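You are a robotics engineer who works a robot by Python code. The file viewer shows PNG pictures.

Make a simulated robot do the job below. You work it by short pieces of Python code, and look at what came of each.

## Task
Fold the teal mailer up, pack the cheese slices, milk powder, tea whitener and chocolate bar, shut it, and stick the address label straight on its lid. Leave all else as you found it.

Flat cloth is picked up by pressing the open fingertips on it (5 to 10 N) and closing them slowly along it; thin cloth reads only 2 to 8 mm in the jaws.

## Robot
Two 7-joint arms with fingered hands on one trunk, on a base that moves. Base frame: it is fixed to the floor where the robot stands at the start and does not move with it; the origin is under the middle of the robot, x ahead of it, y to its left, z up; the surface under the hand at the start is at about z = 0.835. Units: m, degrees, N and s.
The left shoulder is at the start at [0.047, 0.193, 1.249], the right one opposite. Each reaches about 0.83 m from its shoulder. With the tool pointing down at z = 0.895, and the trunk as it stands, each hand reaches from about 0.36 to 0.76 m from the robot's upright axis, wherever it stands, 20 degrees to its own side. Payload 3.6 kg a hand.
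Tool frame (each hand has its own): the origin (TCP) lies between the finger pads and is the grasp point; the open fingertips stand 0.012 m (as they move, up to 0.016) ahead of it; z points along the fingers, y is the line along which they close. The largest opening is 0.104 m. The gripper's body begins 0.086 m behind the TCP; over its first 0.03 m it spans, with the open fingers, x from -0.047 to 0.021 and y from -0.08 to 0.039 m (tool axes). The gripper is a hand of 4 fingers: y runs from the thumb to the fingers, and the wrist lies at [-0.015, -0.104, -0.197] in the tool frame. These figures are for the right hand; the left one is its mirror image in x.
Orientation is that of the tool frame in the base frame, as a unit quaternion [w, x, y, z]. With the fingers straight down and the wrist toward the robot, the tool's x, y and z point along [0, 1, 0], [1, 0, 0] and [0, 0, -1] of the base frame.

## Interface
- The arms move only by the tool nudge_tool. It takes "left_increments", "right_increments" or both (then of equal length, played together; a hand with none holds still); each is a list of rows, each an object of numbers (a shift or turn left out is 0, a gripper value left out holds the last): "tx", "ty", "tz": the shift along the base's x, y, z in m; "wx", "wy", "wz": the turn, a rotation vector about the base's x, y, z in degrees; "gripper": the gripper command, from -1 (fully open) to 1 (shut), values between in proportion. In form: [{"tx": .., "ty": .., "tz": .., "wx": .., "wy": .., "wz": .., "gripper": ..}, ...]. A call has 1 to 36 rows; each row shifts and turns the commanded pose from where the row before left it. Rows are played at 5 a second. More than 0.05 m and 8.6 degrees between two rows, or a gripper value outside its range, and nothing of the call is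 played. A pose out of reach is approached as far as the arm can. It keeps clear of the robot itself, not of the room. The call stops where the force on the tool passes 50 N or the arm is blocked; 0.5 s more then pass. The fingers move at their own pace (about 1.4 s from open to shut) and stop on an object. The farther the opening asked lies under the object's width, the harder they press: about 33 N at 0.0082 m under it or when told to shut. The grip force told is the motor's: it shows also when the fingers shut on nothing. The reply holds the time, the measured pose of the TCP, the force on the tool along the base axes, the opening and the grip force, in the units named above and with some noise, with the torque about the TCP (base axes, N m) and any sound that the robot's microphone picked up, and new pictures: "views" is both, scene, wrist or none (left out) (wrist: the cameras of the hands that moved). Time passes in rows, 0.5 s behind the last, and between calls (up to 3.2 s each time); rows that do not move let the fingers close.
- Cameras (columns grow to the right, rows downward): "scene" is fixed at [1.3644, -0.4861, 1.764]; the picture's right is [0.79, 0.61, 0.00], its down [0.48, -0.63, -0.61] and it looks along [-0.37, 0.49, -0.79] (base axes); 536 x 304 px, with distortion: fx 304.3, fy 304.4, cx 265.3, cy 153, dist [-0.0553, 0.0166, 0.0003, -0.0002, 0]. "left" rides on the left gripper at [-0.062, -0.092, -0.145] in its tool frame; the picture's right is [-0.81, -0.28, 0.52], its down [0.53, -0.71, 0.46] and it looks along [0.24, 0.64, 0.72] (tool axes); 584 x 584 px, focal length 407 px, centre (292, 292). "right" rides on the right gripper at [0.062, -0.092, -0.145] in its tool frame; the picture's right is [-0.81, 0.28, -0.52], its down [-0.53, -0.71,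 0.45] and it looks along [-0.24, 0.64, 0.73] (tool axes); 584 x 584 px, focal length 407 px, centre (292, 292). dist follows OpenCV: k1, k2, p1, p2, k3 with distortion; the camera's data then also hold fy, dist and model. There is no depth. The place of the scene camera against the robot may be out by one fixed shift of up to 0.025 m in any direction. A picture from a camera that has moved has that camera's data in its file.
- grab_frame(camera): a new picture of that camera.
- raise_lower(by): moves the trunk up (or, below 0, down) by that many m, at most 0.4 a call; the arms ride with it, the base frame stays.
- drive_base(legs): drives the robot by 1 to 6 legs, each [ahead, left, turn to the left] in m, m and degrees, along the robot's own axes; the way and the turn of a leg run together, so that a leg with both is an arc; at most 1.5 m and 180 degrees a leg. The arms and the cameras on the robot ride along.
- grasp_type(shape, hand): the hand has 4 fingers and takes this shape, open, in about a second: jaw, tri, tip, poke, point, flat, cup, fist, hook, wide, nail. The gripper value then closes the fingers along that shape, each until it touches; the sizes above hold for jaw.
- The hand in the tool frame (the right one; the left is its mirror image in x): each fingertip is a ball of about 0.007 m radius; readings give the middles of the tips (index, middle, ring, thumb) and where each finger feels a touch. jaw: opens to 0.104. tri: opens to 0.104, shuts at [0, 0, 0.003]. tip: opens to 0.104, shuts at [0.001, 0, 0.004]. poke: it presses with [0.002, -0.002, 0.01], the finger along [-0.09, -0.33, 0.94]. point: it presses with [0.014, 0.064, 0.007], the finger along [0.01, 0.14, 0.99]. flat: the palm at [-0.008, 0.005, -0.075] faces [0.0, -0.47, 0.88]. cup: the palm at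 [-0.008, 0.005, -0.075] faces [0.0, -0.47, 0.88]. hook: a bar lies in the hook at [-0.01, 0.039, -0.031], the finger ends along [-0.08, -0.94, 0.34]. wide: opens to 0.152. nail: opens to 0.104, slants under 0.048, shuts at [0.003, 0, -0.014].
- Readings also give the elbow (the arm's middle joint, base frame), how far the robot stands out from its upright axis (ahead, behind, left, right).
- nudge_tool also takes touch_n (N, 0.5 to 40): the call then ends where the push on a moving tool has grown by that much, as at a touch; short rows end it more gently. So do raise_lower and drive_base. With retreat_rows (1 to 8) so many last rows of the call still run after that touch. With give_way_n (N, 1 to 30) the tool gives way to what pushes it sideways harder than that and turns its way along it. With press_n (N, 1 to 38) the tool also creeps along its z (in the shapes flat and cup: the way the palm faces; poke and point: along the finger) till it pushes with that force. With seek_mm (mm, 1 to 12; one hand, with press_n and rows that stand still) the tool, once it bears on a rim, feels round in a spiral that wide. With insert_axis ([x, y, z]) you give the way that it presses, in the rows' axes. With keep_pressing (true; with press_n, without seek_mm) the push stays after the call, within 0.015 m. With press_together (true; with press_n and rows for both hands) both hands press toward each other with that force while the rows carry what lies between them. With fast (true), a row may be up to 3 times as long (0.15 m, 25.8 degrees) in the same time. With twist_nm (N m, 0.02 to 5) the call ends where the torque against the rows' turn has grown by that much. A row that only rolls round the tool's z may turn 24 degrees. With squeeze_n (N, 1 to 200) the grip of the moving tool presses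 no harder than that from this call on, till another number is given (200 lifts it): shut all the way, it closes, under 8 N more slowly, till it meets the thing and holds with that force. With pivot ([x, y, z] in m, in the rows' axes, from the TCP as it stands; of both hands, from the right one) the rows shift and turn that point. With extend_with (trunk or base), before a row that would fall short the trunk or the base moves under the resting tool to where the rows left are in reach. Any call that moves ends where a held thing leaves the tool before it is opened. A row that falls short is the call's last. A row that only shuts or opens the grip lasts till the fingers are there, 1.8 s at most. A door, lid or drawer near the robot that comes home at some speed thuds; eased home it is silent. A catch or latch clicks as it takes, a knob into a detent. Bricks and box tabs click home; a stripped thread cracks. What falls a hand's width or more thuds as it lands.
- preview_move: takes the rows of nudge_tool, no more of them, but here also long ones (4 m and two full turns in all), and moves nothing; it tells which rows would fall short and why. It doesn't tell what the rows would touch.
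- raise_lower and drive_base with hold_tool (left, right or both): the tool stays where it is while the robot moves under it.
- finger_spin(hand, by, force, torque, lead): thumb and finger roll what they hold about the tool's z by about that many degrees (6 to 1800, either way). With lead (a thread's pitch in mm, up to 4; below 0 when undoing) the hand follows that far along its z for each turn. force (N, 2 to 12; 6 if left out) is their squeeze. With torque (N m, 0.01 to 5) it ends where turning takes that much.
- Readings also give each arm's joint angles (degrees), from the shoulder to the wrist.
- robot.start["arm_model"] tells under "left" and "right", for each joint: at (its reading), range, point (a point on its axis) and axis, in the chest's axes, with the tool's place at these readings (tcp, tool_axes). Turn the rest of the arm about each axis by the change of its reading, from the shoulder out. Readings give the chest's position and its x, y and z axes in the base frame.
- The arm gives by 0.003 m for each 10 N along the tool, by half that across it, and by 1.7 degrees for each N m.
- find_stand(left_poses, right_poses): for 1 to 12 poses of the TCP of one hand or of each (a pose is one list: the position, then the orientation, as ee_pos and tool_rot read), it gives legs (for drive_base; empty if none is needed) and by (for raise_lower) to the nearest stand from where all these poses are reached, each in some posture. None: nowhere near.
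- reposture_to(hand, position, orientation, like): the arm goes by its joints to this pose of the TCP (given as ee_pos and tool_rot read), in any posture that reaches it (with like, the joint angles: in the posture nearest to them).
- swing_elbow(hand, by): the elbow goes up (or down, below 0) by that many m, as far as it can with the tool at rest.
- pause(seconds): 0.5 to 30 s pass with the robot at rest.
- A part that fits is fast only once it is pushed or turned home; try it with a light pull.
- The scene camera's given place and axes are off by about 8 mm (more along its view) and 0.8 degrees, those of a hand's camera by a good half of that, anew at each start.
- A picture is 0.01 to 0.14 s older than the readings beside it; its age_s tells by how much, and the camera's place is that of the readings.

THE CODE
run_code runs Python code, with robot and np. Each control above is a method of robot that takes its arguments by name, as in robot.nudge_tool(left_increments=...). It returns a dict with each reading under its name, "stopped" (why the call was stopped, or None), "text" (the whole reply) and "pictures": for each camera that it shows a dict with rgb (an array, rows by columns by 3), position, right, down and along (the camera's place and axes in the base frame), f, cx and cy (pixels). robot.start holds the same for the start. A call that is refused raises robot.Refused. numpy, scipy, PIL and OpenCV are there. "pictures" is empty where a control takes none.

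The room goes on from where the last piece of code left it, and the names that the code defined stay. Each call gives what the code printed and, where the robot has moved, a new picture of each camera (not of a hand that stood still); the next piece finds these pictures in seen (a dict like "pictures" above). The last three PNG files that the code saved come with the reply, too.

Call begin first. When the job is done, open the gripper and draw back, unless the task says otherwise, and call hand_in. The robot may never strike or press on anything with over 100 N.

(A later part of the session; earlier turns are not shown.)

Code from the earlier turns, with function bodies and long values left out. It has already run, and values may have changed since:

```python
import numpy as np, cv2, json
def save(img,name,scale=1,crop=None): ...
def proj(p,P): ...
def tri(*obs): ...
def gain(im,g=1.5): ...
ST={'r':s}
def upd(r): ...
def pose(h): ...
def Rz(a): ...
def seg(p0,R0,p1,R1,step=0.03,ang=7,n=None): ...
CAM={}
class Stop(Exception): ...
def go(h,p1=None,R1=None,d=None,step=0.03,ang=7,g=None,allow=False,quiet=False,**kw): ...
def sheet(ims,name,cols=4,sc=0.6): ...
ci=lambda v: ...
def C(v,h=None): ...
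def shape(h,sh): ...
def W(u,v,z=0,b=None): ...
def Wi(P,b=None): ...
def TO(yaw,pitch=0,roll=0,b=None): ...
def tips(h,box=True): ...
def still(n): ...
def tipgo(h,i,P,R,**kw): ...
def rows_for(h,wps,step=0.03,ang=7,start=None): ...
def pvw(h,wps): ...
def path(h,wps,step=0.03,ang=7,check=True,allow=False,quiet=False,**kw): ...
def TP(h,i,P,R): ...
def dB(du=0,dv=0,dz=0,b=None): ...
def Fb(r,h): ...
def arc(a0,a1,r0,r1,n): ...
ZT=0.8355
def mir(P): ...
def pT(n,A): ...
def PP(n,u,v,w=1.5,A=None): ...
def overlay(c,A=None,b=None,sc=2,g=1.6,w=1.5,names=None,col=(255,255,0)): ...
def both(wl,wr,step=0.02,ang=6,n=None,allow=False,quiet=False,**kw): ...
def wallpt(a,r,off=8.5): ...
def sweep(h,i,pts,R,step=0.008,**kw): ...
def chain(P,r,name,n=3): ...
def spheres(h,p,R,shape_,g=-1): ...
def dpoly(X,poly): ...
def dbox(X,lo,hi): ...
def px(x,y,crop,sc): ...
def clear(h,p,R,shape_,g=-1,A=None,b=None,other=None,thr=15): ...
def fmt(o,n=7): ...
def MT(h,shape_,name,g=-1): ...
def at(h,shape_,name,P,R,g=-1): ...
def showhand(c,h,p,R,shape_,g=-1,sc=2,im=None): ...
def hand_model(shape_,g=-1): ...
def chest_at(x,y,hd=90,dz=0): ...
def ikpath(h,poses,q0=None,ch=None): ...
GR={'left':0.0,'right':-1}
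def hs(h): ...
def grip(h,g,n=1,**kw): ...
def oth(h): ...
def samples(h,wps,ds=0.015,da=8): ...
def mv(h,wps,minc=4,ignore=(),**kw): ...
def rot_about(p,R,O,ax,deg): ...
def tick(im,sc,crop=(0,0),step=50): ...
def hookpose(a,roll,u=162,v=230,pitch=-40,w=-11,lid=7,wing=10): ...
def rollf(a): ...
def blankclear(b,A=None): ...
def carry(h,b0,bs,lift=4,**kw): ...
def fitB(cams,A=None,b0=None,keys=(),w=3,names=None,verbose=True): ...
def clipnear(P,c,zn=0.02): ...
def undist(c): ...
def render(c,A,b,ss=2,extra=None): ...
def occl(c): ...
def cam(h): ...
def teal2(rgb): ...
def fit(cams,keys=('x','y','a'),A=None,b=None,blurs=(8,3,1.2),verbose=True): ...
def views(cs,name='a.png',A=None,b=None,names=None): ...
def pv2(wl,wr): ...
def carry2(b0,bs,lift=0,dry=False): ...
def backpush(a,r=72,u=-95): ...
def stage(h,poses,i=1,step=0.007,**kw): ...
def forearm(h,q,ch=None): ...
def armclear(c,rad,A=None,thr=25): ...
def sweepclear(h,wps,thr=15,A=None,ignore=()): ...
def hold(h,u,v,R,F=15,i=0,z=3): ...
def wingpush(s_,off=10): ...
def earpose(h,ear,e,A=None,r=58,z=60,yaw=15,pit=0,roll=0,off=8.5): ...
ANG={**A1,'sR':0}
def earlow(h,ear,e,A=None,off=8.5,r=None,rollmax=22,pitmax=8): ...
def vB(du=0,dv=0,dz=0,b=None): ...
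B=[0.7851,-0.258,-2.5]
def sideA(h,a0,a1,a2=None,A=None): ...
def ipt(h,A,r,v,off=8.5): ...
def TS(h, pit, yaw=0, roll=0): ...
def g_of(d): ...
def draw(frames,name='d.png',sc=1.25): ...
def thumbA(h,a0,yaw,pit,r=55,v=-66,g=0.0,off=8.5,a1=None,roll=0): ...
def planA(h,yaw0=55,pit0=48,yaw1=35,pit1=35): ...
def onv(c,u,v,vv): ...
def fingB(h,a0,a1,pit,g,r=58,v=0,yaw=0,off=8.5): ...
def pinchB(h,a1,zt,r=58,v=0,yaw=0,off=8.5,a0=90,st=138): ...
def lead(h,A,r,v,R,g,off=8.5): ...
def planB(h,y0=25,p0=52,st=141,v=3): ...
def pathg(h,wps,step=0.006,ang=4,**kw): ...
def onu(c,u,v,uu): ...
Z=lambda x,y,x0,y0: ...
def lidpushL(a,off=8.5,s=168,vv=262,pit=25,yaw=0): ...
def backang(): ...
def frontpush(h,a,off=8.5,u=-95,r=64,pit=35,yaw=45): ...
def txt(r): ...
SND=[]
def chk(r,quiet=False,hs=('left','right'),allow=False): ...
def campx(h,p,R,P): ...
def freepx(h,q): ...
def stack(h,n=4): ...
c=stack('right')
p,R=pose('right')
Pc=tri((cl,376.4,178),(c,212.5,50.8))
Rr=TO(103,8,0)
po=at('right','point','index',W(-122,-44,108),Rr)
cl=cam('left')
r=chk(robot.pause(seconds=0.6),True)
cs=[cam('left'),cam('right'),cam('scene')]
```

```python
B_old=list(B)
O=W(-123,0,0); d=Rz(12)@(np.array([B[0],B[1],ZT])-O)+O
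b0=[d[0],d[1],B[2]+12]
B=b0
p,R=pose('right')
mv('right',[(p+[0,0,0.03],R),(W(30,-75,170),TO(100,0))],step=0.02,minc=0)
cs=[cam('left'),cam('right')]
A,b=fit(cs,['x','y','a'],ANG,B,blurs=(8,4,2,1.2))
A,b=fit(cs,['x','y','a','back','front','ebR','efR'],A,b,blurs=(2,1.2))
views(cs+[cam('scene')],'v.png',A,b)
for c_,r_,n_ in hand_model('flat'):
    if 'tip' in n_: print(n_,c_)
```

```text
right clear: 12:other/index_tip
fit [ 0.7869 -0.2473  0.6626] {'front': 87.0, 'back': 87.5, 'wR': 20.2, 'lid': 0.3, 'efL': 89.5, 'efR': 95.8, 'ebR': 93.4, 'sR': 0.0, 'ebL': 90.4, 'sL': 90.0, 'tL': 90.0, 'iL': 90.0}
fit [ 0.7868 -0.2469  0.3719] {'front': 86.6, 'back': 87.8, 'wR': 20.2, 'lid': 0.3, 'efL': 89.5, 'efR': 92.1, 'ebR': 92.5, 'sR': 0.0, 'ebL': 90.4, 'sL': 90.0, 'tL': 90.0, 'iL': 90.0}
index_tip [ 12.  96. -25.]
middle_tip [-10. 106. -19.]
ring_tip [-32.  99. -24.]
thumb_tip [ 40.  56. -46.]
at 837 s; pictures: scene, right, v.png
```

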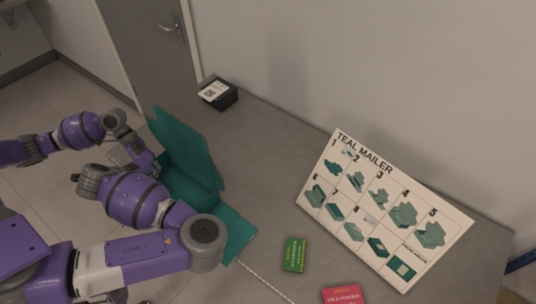

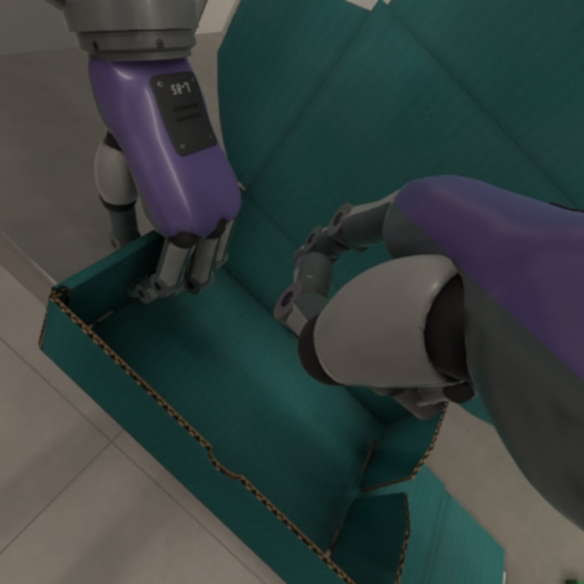

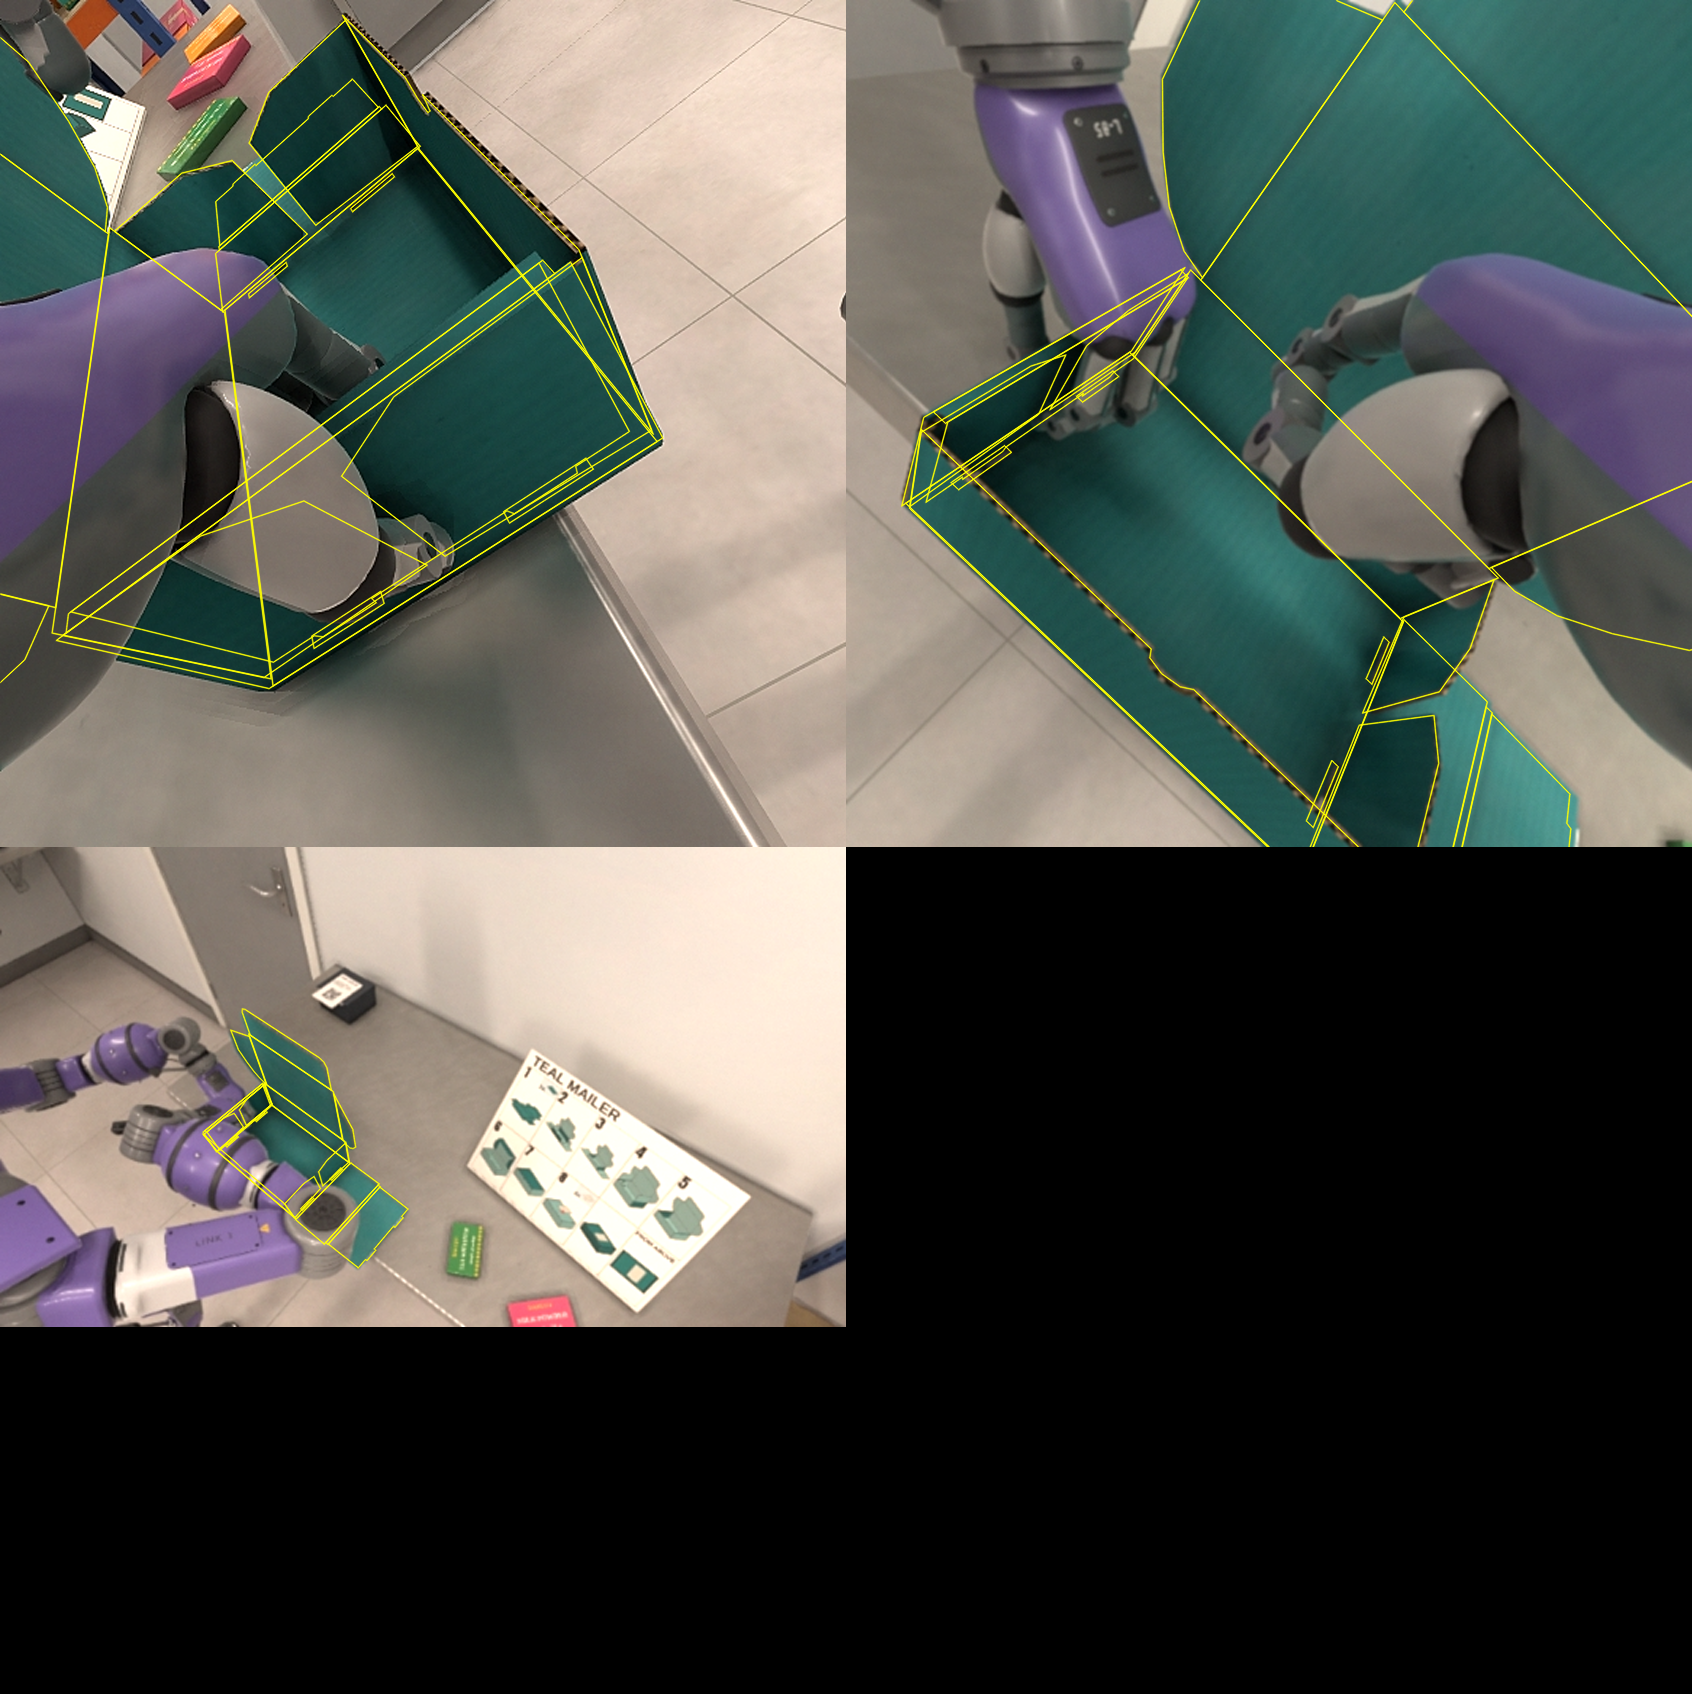

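```python
B=[0.7868,-0.2470,0.45]; ANG.update(front=86.8,back=87.8,efR=92.5,ebR=92.5)
RH=TO(90,-12)
mv('right',[at('right','point','index',W(42,20,130),RH),at('right','point','index',W(42,20,28),RH)],step=0.02)
_ch=chk
def hold(h,u,v,R,F=15,i=0,z=3):
    go(h,*TP(h,i,W(u,v,z+15),R),quiet=True)
    rows=seg(pose(h)[0],R,pose(h)[0]-[0,0,0.022],R,0.004); r=robot.nudge_tool(**{h+'_increments':rows},touch_n=2.0); upd(r)
    if not r.get('stopped'): raise Stop('no touch')
    r=chk(robot.nudge_tool(**{h+'_increments':still(10)},press_n=F,keep_pressing=True,insert_axis=[0,0,-1]),True)
    print('hold',tips(h)[i],Fb(r,h)); return r
hold('right',42,20,RH,16)
h='left'
r=chk(robot.nudge_tool(left_increments=[{'gripper':0.55}]),True,allow=True); GR[h]=0.55
r=chk(robot.pause(seconds=1),True); print(tips(h),r['left_touch'],Fb(r,h),r[h+'_grip_width'])
c=cam('right'); save(gain(c['rgb'][0:140,0:160]),'z.png',5)
```

```text
right clear: 18:base/index_tip 21:table/index_tip
hold [39.2 25.   7.4] [ 1.3 -3.8 13.9]
[[-109.3  -18.    30.9]
 [-109.8   -1.6   31.4]
 [-109.5   15.    36.1]
 [-149.4  -10.3   31.4]] [[-0.0068, 0.0155, 0.0044], None, None, None] [ 1.1 -0.3 -0.6] 0.0246
at 847 s; pictures: scene, right, left, z.png
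```

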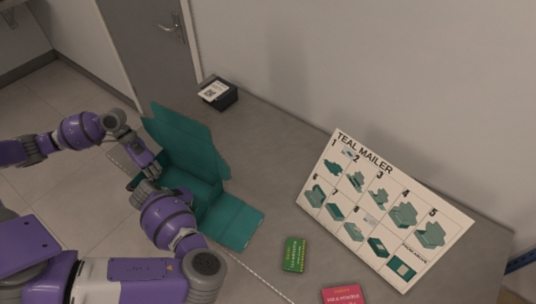

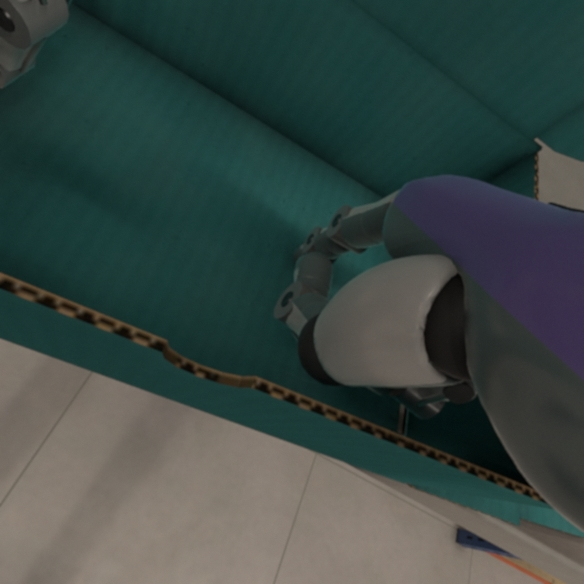

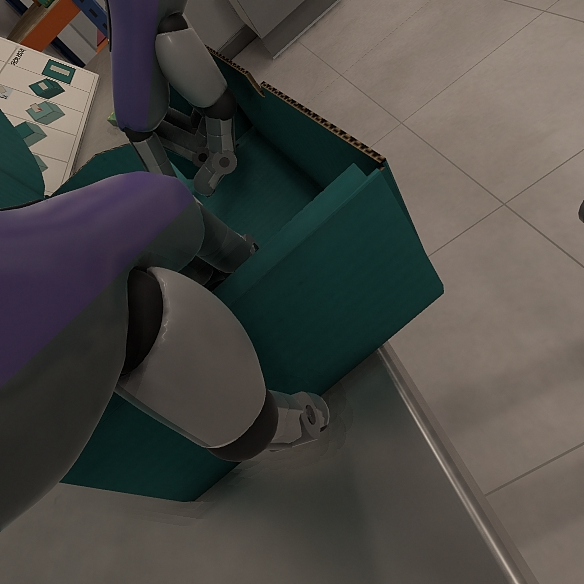

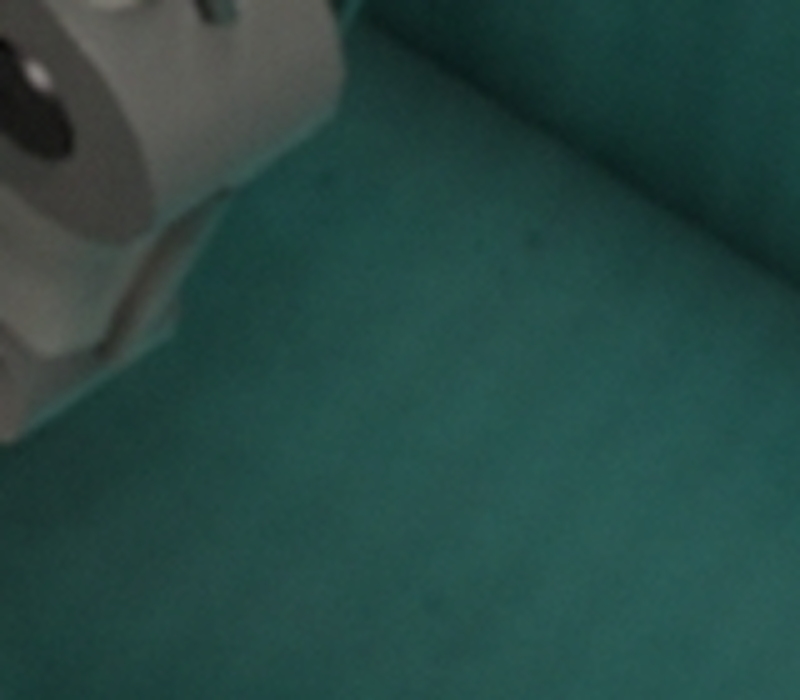

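```python
r=chk(robot.nudge_tool(left_increments=[{'gripper':0.0}]),True,allow=True); GR[h]=0.0
r=go('left',d=vB(-5,0,45),step=0.008,quiet=True,allow=True); print(Fb(r,'left'))
r=go('left',d=vB(-25,0,45),step=0.01,quiet=True,allow=True); print(Fb(r,'left'))
cs=[cam('left'),cam('right')]
O=W(-123,0,0); d=Rz(9)@(np.array([B[0],B[1],ZT])-O)+O
A,b=fit(cs,['x','y','a'],sideA(h,82,62,98),[d[0],d[1],B[2]+9],blurs=(6,4,2,1.2))
A,b=fit(cs,['x','y','a','sL','iL','front','back'],A,b,blurs=(2,1.2))
views(cs+[cam('scene')],'v.png',A,b)
```

```text
[-0.6  0.4  0.5]
[ 0.6 -0.5  0.3]
fit [ 0.7824 -0.2319  8.4332] {'front': 86.8, 'back': 87.8, 'wR': 20.2, 'lid': 0.3, 'efL': 89.5, 'efR': 92.5, 'ebR': 92.5, 'sR': 0.0, 'ebL': 90.4, 'sL': 82.0, 'tL': 62.0, 'iL': 98.0}
fit [ 0.7832 -0.232   8.607 ] {'front': 86.9, 'back': 86.9, 'wR': 20.2, 'lid': 0.3, 'efL': 89.5, 'efR': 92.5, 'ebR': 92.5, 'sR': 0.0, 'ebL': 90.4, 'sL': 84.8, 'tL': 62.0, 'iL': 99.1}
at 851 s; pictures: scene, left, v.png
```

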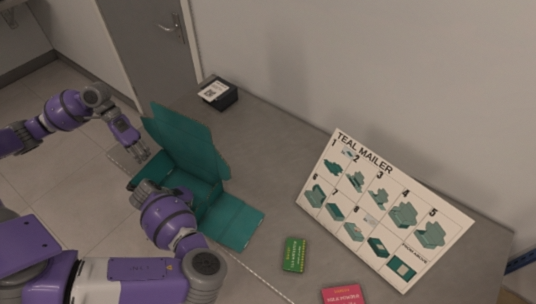

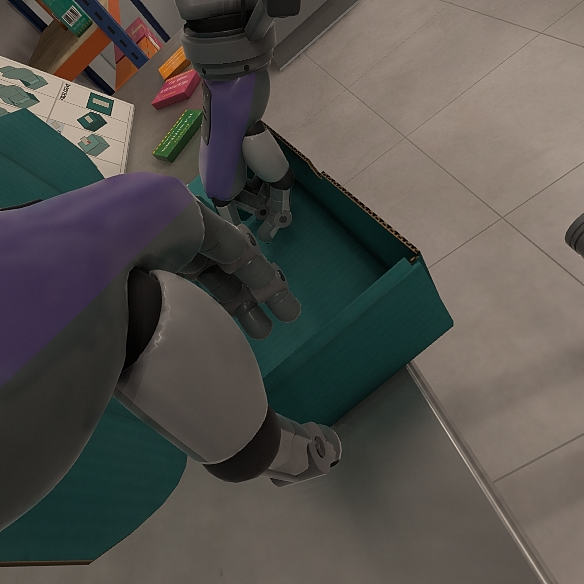

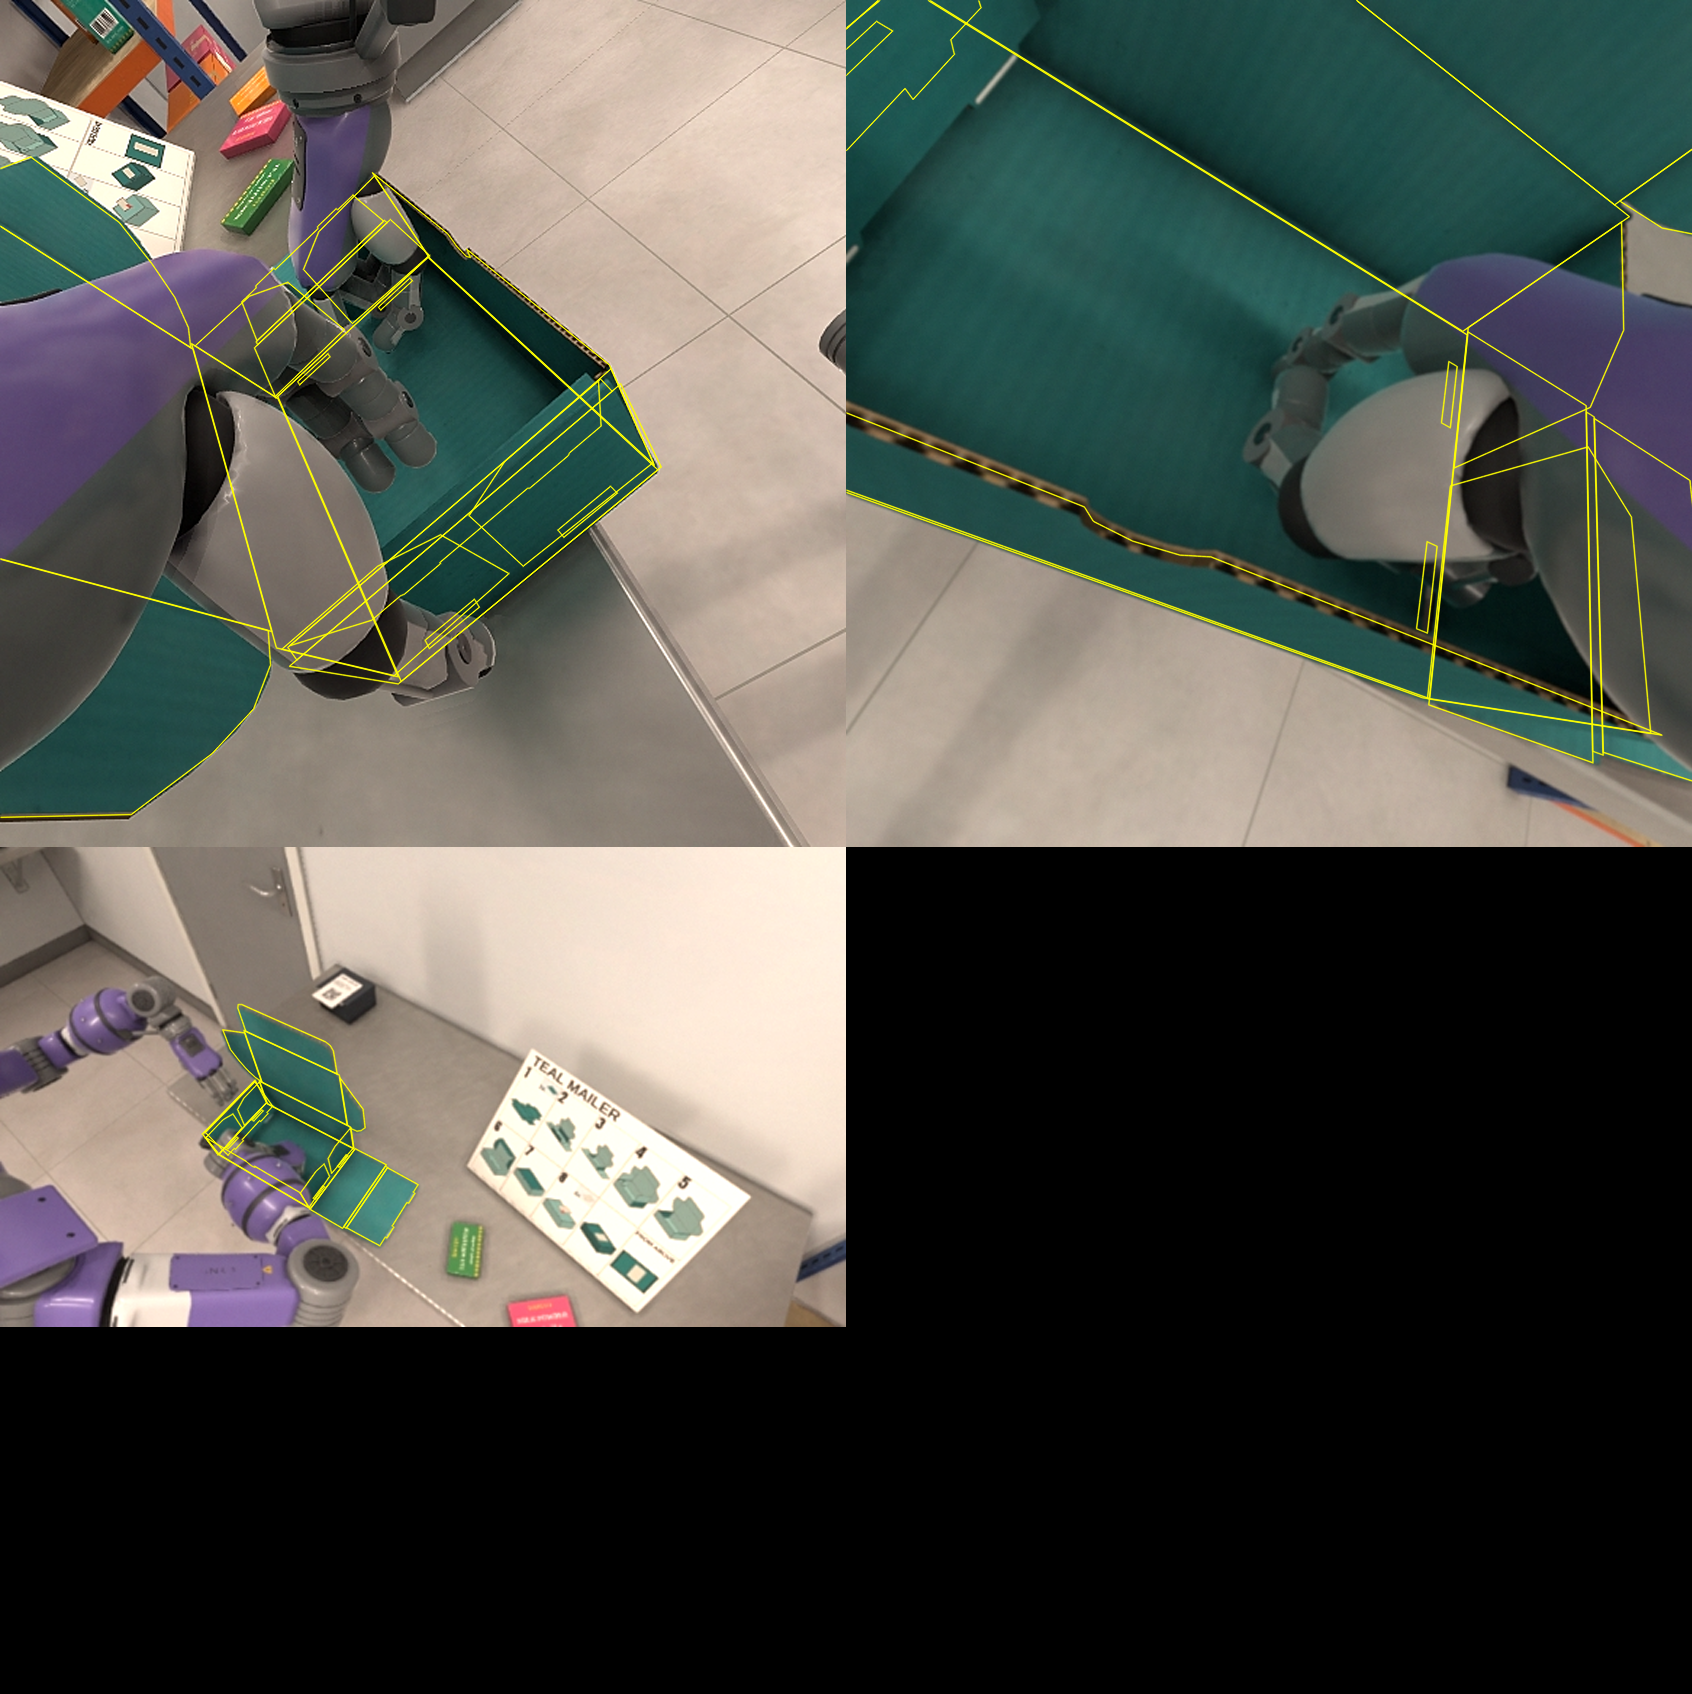

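```python
B=[0.7832,-0.2320,8.6]; ANG.update(front=86.9,back=87.2,sL=85,tL=58,iL=90)
def findview(h,T,score,yawr,pitr,rollr,box,shape_,g,n=6000,thr=14,k=4,seed=1):
    rng=np.random.default_rng(seed); best=[]
    for i in range(n):
        R=TO(rng.uniform(*yawr),rng.uniform(*pitr),rng.uniform(*rollr)); p=W(*[rng.uniform(*b_) for b_ in box])
        q,zz=campx(h,p,R,T)
        if zz.min()<0.05 or not all(freepx(h,a) for a in q): continue
        cb=Wi(p+R@CAM[h][0]); best.append((score(cb),p,R,cb,q))
    best.sort(key=lambda a:a[0]); good=[]
    for sc,p,R,cb,q in best[:300]:
        if not clear(h,p,R,shape_,g,other=hs(oth(h)),thr=thr):
            good.append((p,R)); print(round(sc),np.round(Wi(p)),np.round(cb),np.round(q).tolist())
            if len(good)>=k: break
    return good
T=np.array([W(-125,-78,84),W(-90,-76,30)])
good=findview('left',T,lambda cb:3*abs(cb[0]+122)+1.5*abs(cb[2]-115)+0.6*abs(cb[1]+78),(50,120),(20,60),(-20,20),[(-260,-140),(-140,0),(40,150)],'jaw',0.0,n=12000)
p,R=pose('left')
for po in good: 
    w=[(p+vB(-70,-20,10),R),(po[0]+vB(-40,-10,20),po[1]),po]; print(fmt(sweepclear('left',w,20)),pvw('left',w)[:90])
```

```text
97 [-164.  -29.   68.] [-127. -198.  120.] [[382.0, 332.0], [547.0, 454.0]]
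100 [-171.  -56.   64.] [-120. -223.  111.] [[361.0, 278.0], [525.0, 347.0]]
103 [-180.  -42.   57.] [-114. -201.  113.] [[369.0, 264.0], [564.0, 337.0]]
111 [-176.  -79.   55.] [-124. -240.  121.] [[397.0, 273.0], [514.0, 378.0]]
17:sL/index_tip 17:tL/index_tip every row is in reach
19:sL/index_tip 19:tL/index_tip every row is in reach
 every row is in reach
 every row is in reach
at 851 s; pictures: scene
```

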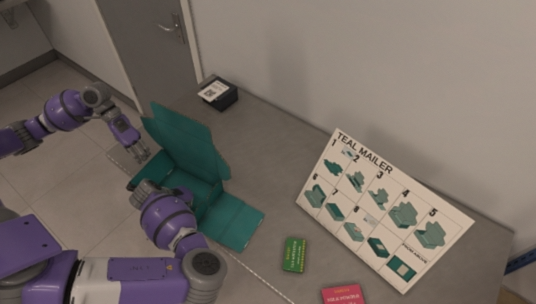

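```python
po=good[0]; w=[(p+vB(-70,-20,10),R),(po[0]+vB(-40,-10,20),po[1]),po]
mv('left',w,step=0.02)
c=stack('left')
def orthoV(c,vv,u0,u1,z0,z1,res):
    U,Zz=np.meshgrid(np.arange(u0,u1,res),np.arange(z1,z0,-res))
    P=np.stack([U,np.full_like(U,vv),Zz],-1).reshape(-1,3)@Rz(B[2]).T/1000+[B[0],B[1],ZT]
    q=proj(c,P).reshape(*U.shape,2).astype(np.float32)
    im=gain(cv2.remap(c['rgb'],q[...,0],q[...,1],cv2.INTER_CUBIC)).copy()
    for u in range(int(np.ceil(u0/10)*10),int(u1),10): x=int((u-u0)/res); cv2.line(im,(x,0),(x,12),(255,255,0),1); cv2.putText(im,str(u),(x+2,24),0,0.45,(255,255,0),1)
    for z in range(int(np.ceil(z0/10)*10),int(z1),10): y=int((z1-z)/res); cv2.line(im,(0,y),(12,y),(255,255,0),1); cv2.putText(im,str(z),(14,y+4),0,0.45,(255,255,0),1)
    return im
save(orthoV(c,-77,-155,-85,50,105,0.055),'z.png')
```

```text
left clear: 17:sL/index_tip 17:tL/index_tip 22:iL/index_tip
at 857 s; pictures: scene, right, left, z.png
```

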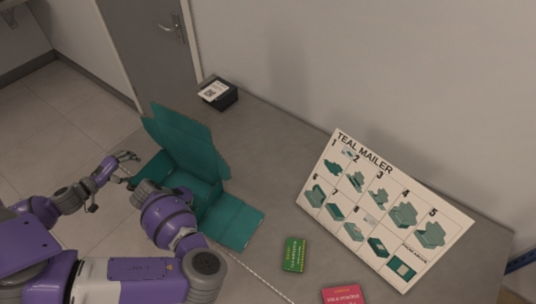

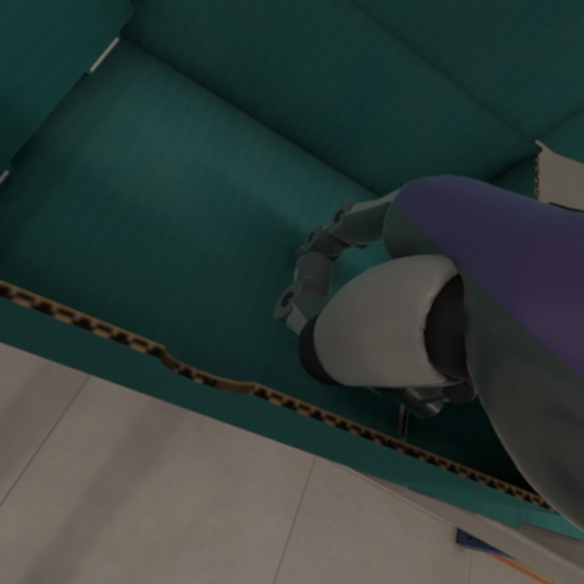

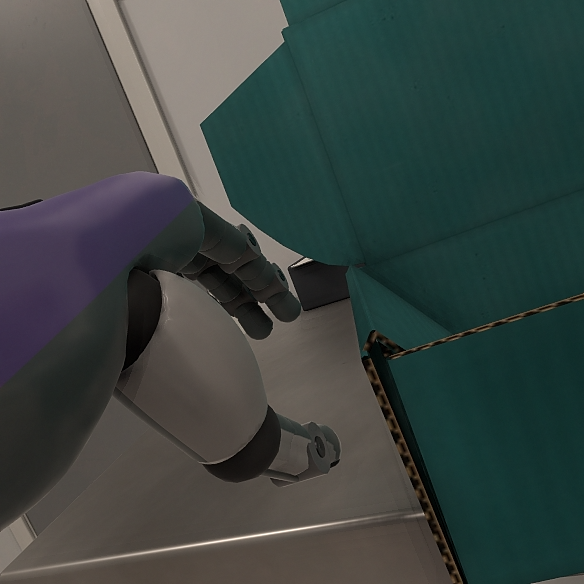

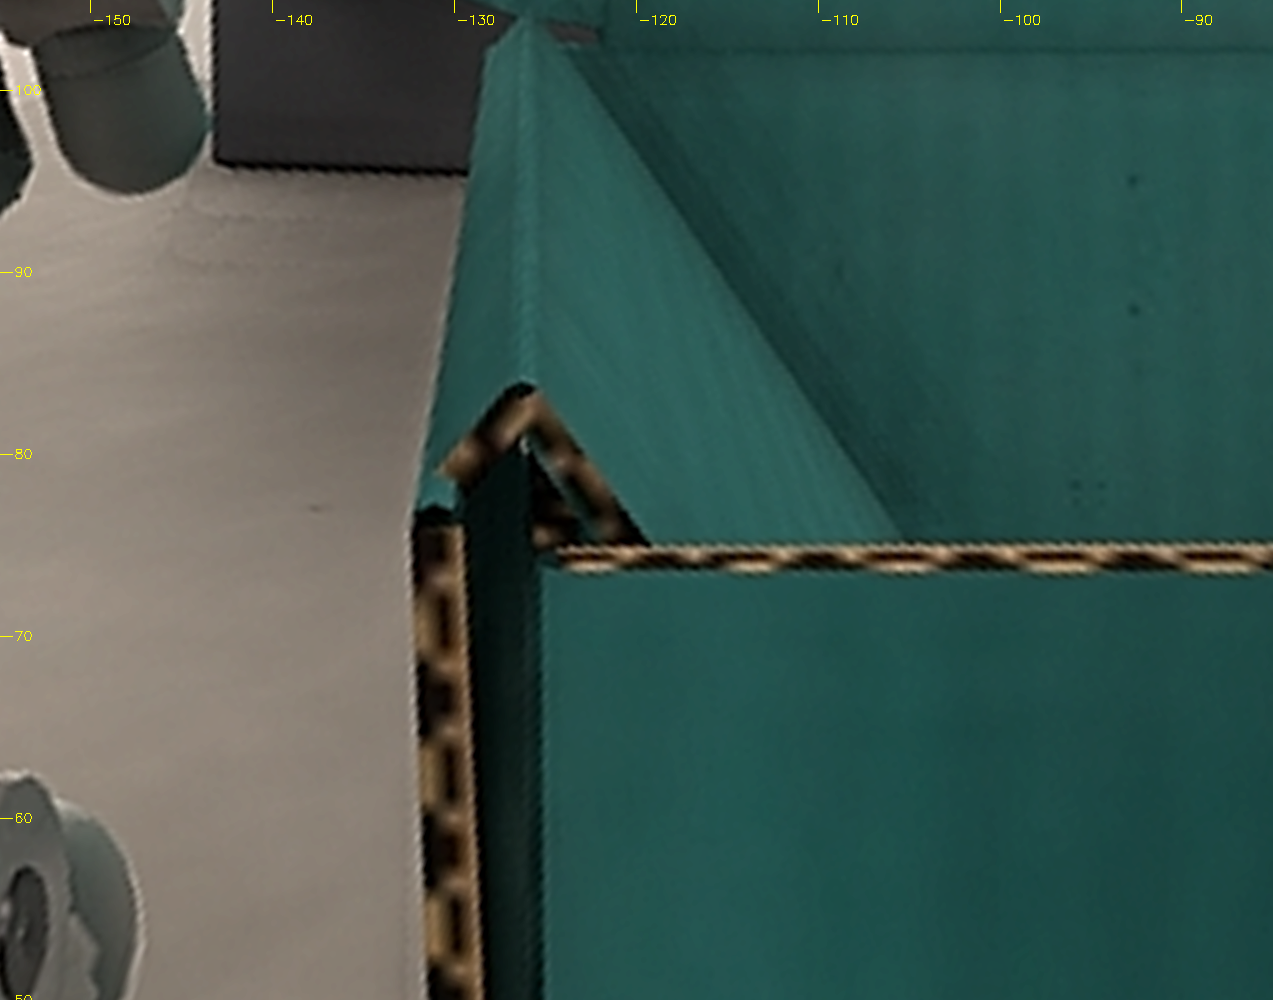

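```python
VIEWL=(good[0],list(B))
ANG.update(sL=88,tL=45,iL=99)
p,R=pose('left')
Rf=TS('left',23)
mv('left',[(p+vB(-50,-10,45),R),(W(-245,0,150),Rf)],step=0.02)
shape('left','flat'); GR['left']=-1
print(ST['r']['left_fingertips'],tips('left'))
po=TP('left',0,W(-126+20,-18,84+7+22),Rf)
print(fmt(clear('left',*po,'flat',-1,other=hs('right'),thr=40)))
mv('left',[po],step=0.015)
print(tips('left'))
views([cam('left'),cam('right')],'v.png',ANG,B)
```

```text
left clear: 
[[-0.0113, 0.0925, -0.0197], [0.0105, 0.0999, -0.0129], [0.0321, 0.091, -0.0174], [-0.0475, 0.0529, -0.0447]] [[-169.6  -12.5  203.3]
 [-160.1    9.3  199.9]
 [-170.    30.9  200.5]
 [-215.9  -48.5  211.1]]
28:tL/index 28:iL/index 29:iL/ring 29:tL/ring 30:tL/middle 30:iL/middle 30:iL/index_tip
left clear: 
[[-105.4  -19.6  119.1]
 [ -93.4    1.2  119.3]
 [-102.4   26.2  120.9]
 [-149.7  -48.1  125.2]]
at 865 s; pictures: scene, right, left, v.png
```

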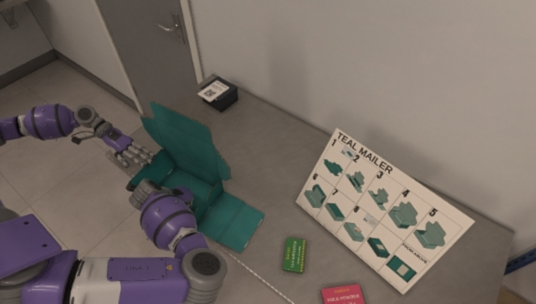

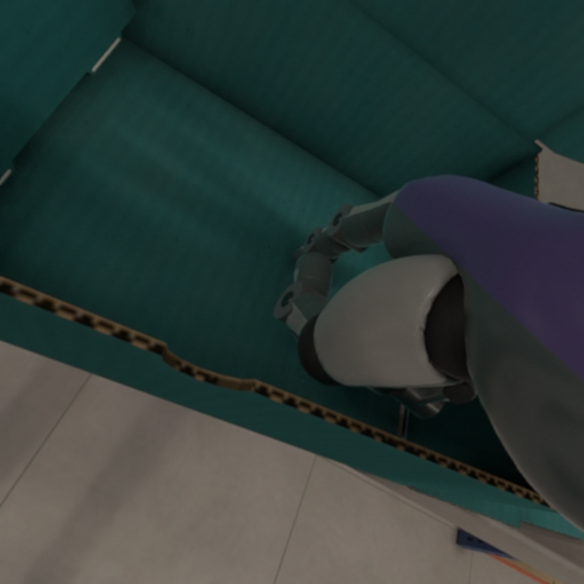

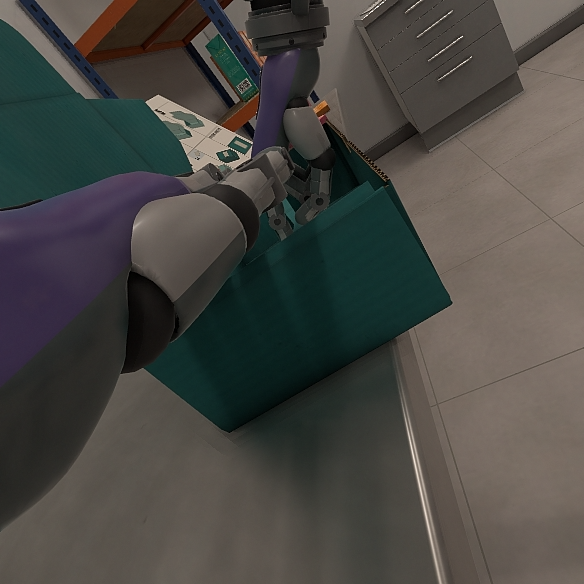

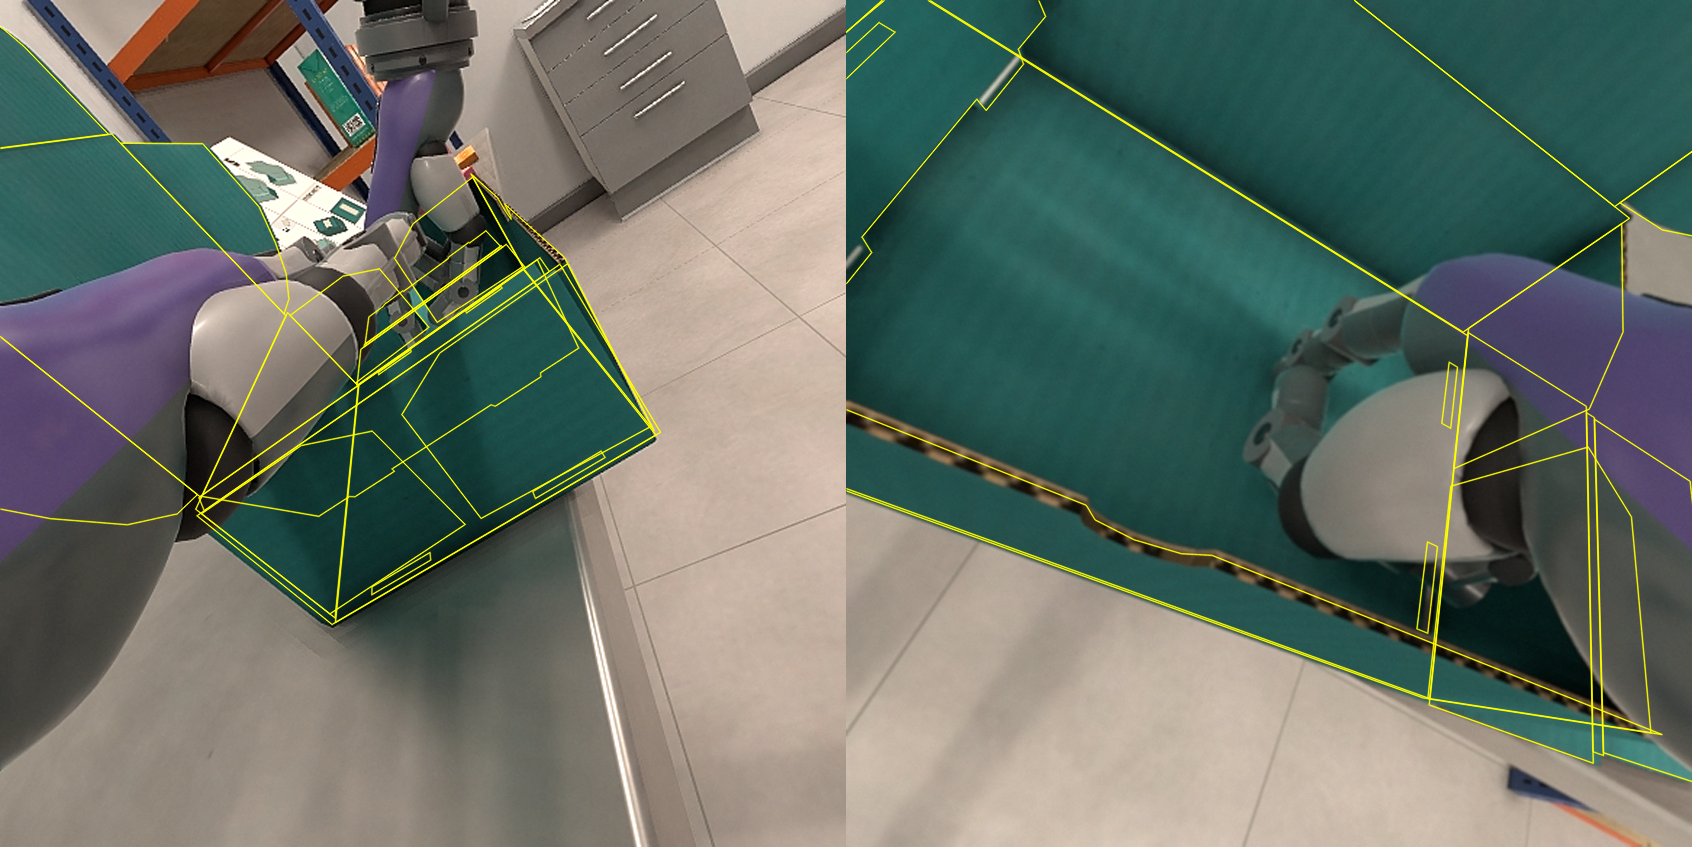

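```python
go('left',d=vB(12,0,-12),quiet=True)
r=robot.nudge_tool(left_increments=[{'tz':-0.004}]*7,touch_n=2.0); upd(r); print(r['stopped'] is not None,tips('left'),r['left_touch'])
ims=[]
for F in [8,16,24,32]:
    r=chk(robot.nudge_tool(left_increments=still(10),press_n=F,keep_pressing=True,insert_axis=[0,0,-1]),True,allow=True)
    print(F,tips('left')[:3].tolist(),Fb(r,'left'),r['left_touch'])
    ims.append(gain(cam('right')['rgb'][0:220,0:220]))
    if SND or abs(Fb(r,'left')[0])>9: break
sheet(ims,'z.png',2,3)
```

```text
True [[ -93.8  -17.9   83.3]
 [ -81.4    3.3   82.5]
 [ -90.4   28.3   84. ]
 [-139.6  -47.5   87.3]] [[-0.0122, 0.0685, -0.0431], None, None, [-0.0401, 0.0617, -0.0414]]
8 [[-90.4, -19.1, 83.6], [-79.6, 2.6, 81.5], [-90.4, 25.9, 80.5]] [-0.2 -0.3  6.6] [[-0.0119, 0.0679, -0.0441], None, [0.0322, 0.0672, -0.0437], [-0.0401, 0.0597, -0.0421]]
16 [[-93.8, -19.8, 78.7], [-80.6, 2.2, 79.9], [-91.4, 25.5, 79.0]] [ 0.8 -0.9 14.7] [[-0.0128, 0.0687, -0.045], None, [0.0318, 0.0685, -0.045], [-0.0404, 0.061, -0.0434]]
24 [[-91.0, -18.5, 82.3], [-79.1, 4.5, 80.1], [-89.9, 25.9, 79.9]] [ 0.8 -1.4 22.2] [[-0.0114, 0.069, -0.0449], [0.0097, 0.0675, -0.0464], [0.0318, 0.0698, -0.0453], [-0.0407, 0.0612, -0.042]]
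32 [[-90.4, -17.8, 82.3], [-79.7, 5.0, 78.3], [-88.4, 26.6, 80.8]] [ 1.1 -2.1 30.5] [[-0.0115, 0.0696, -0.0446], [0.0098, 0.0679, -0.046], [0.0323, 0.0691, -0.0453], [-0.0417, 0.0608, -0.0441]]
at 877 s; pictures: scene, left, z.png
```

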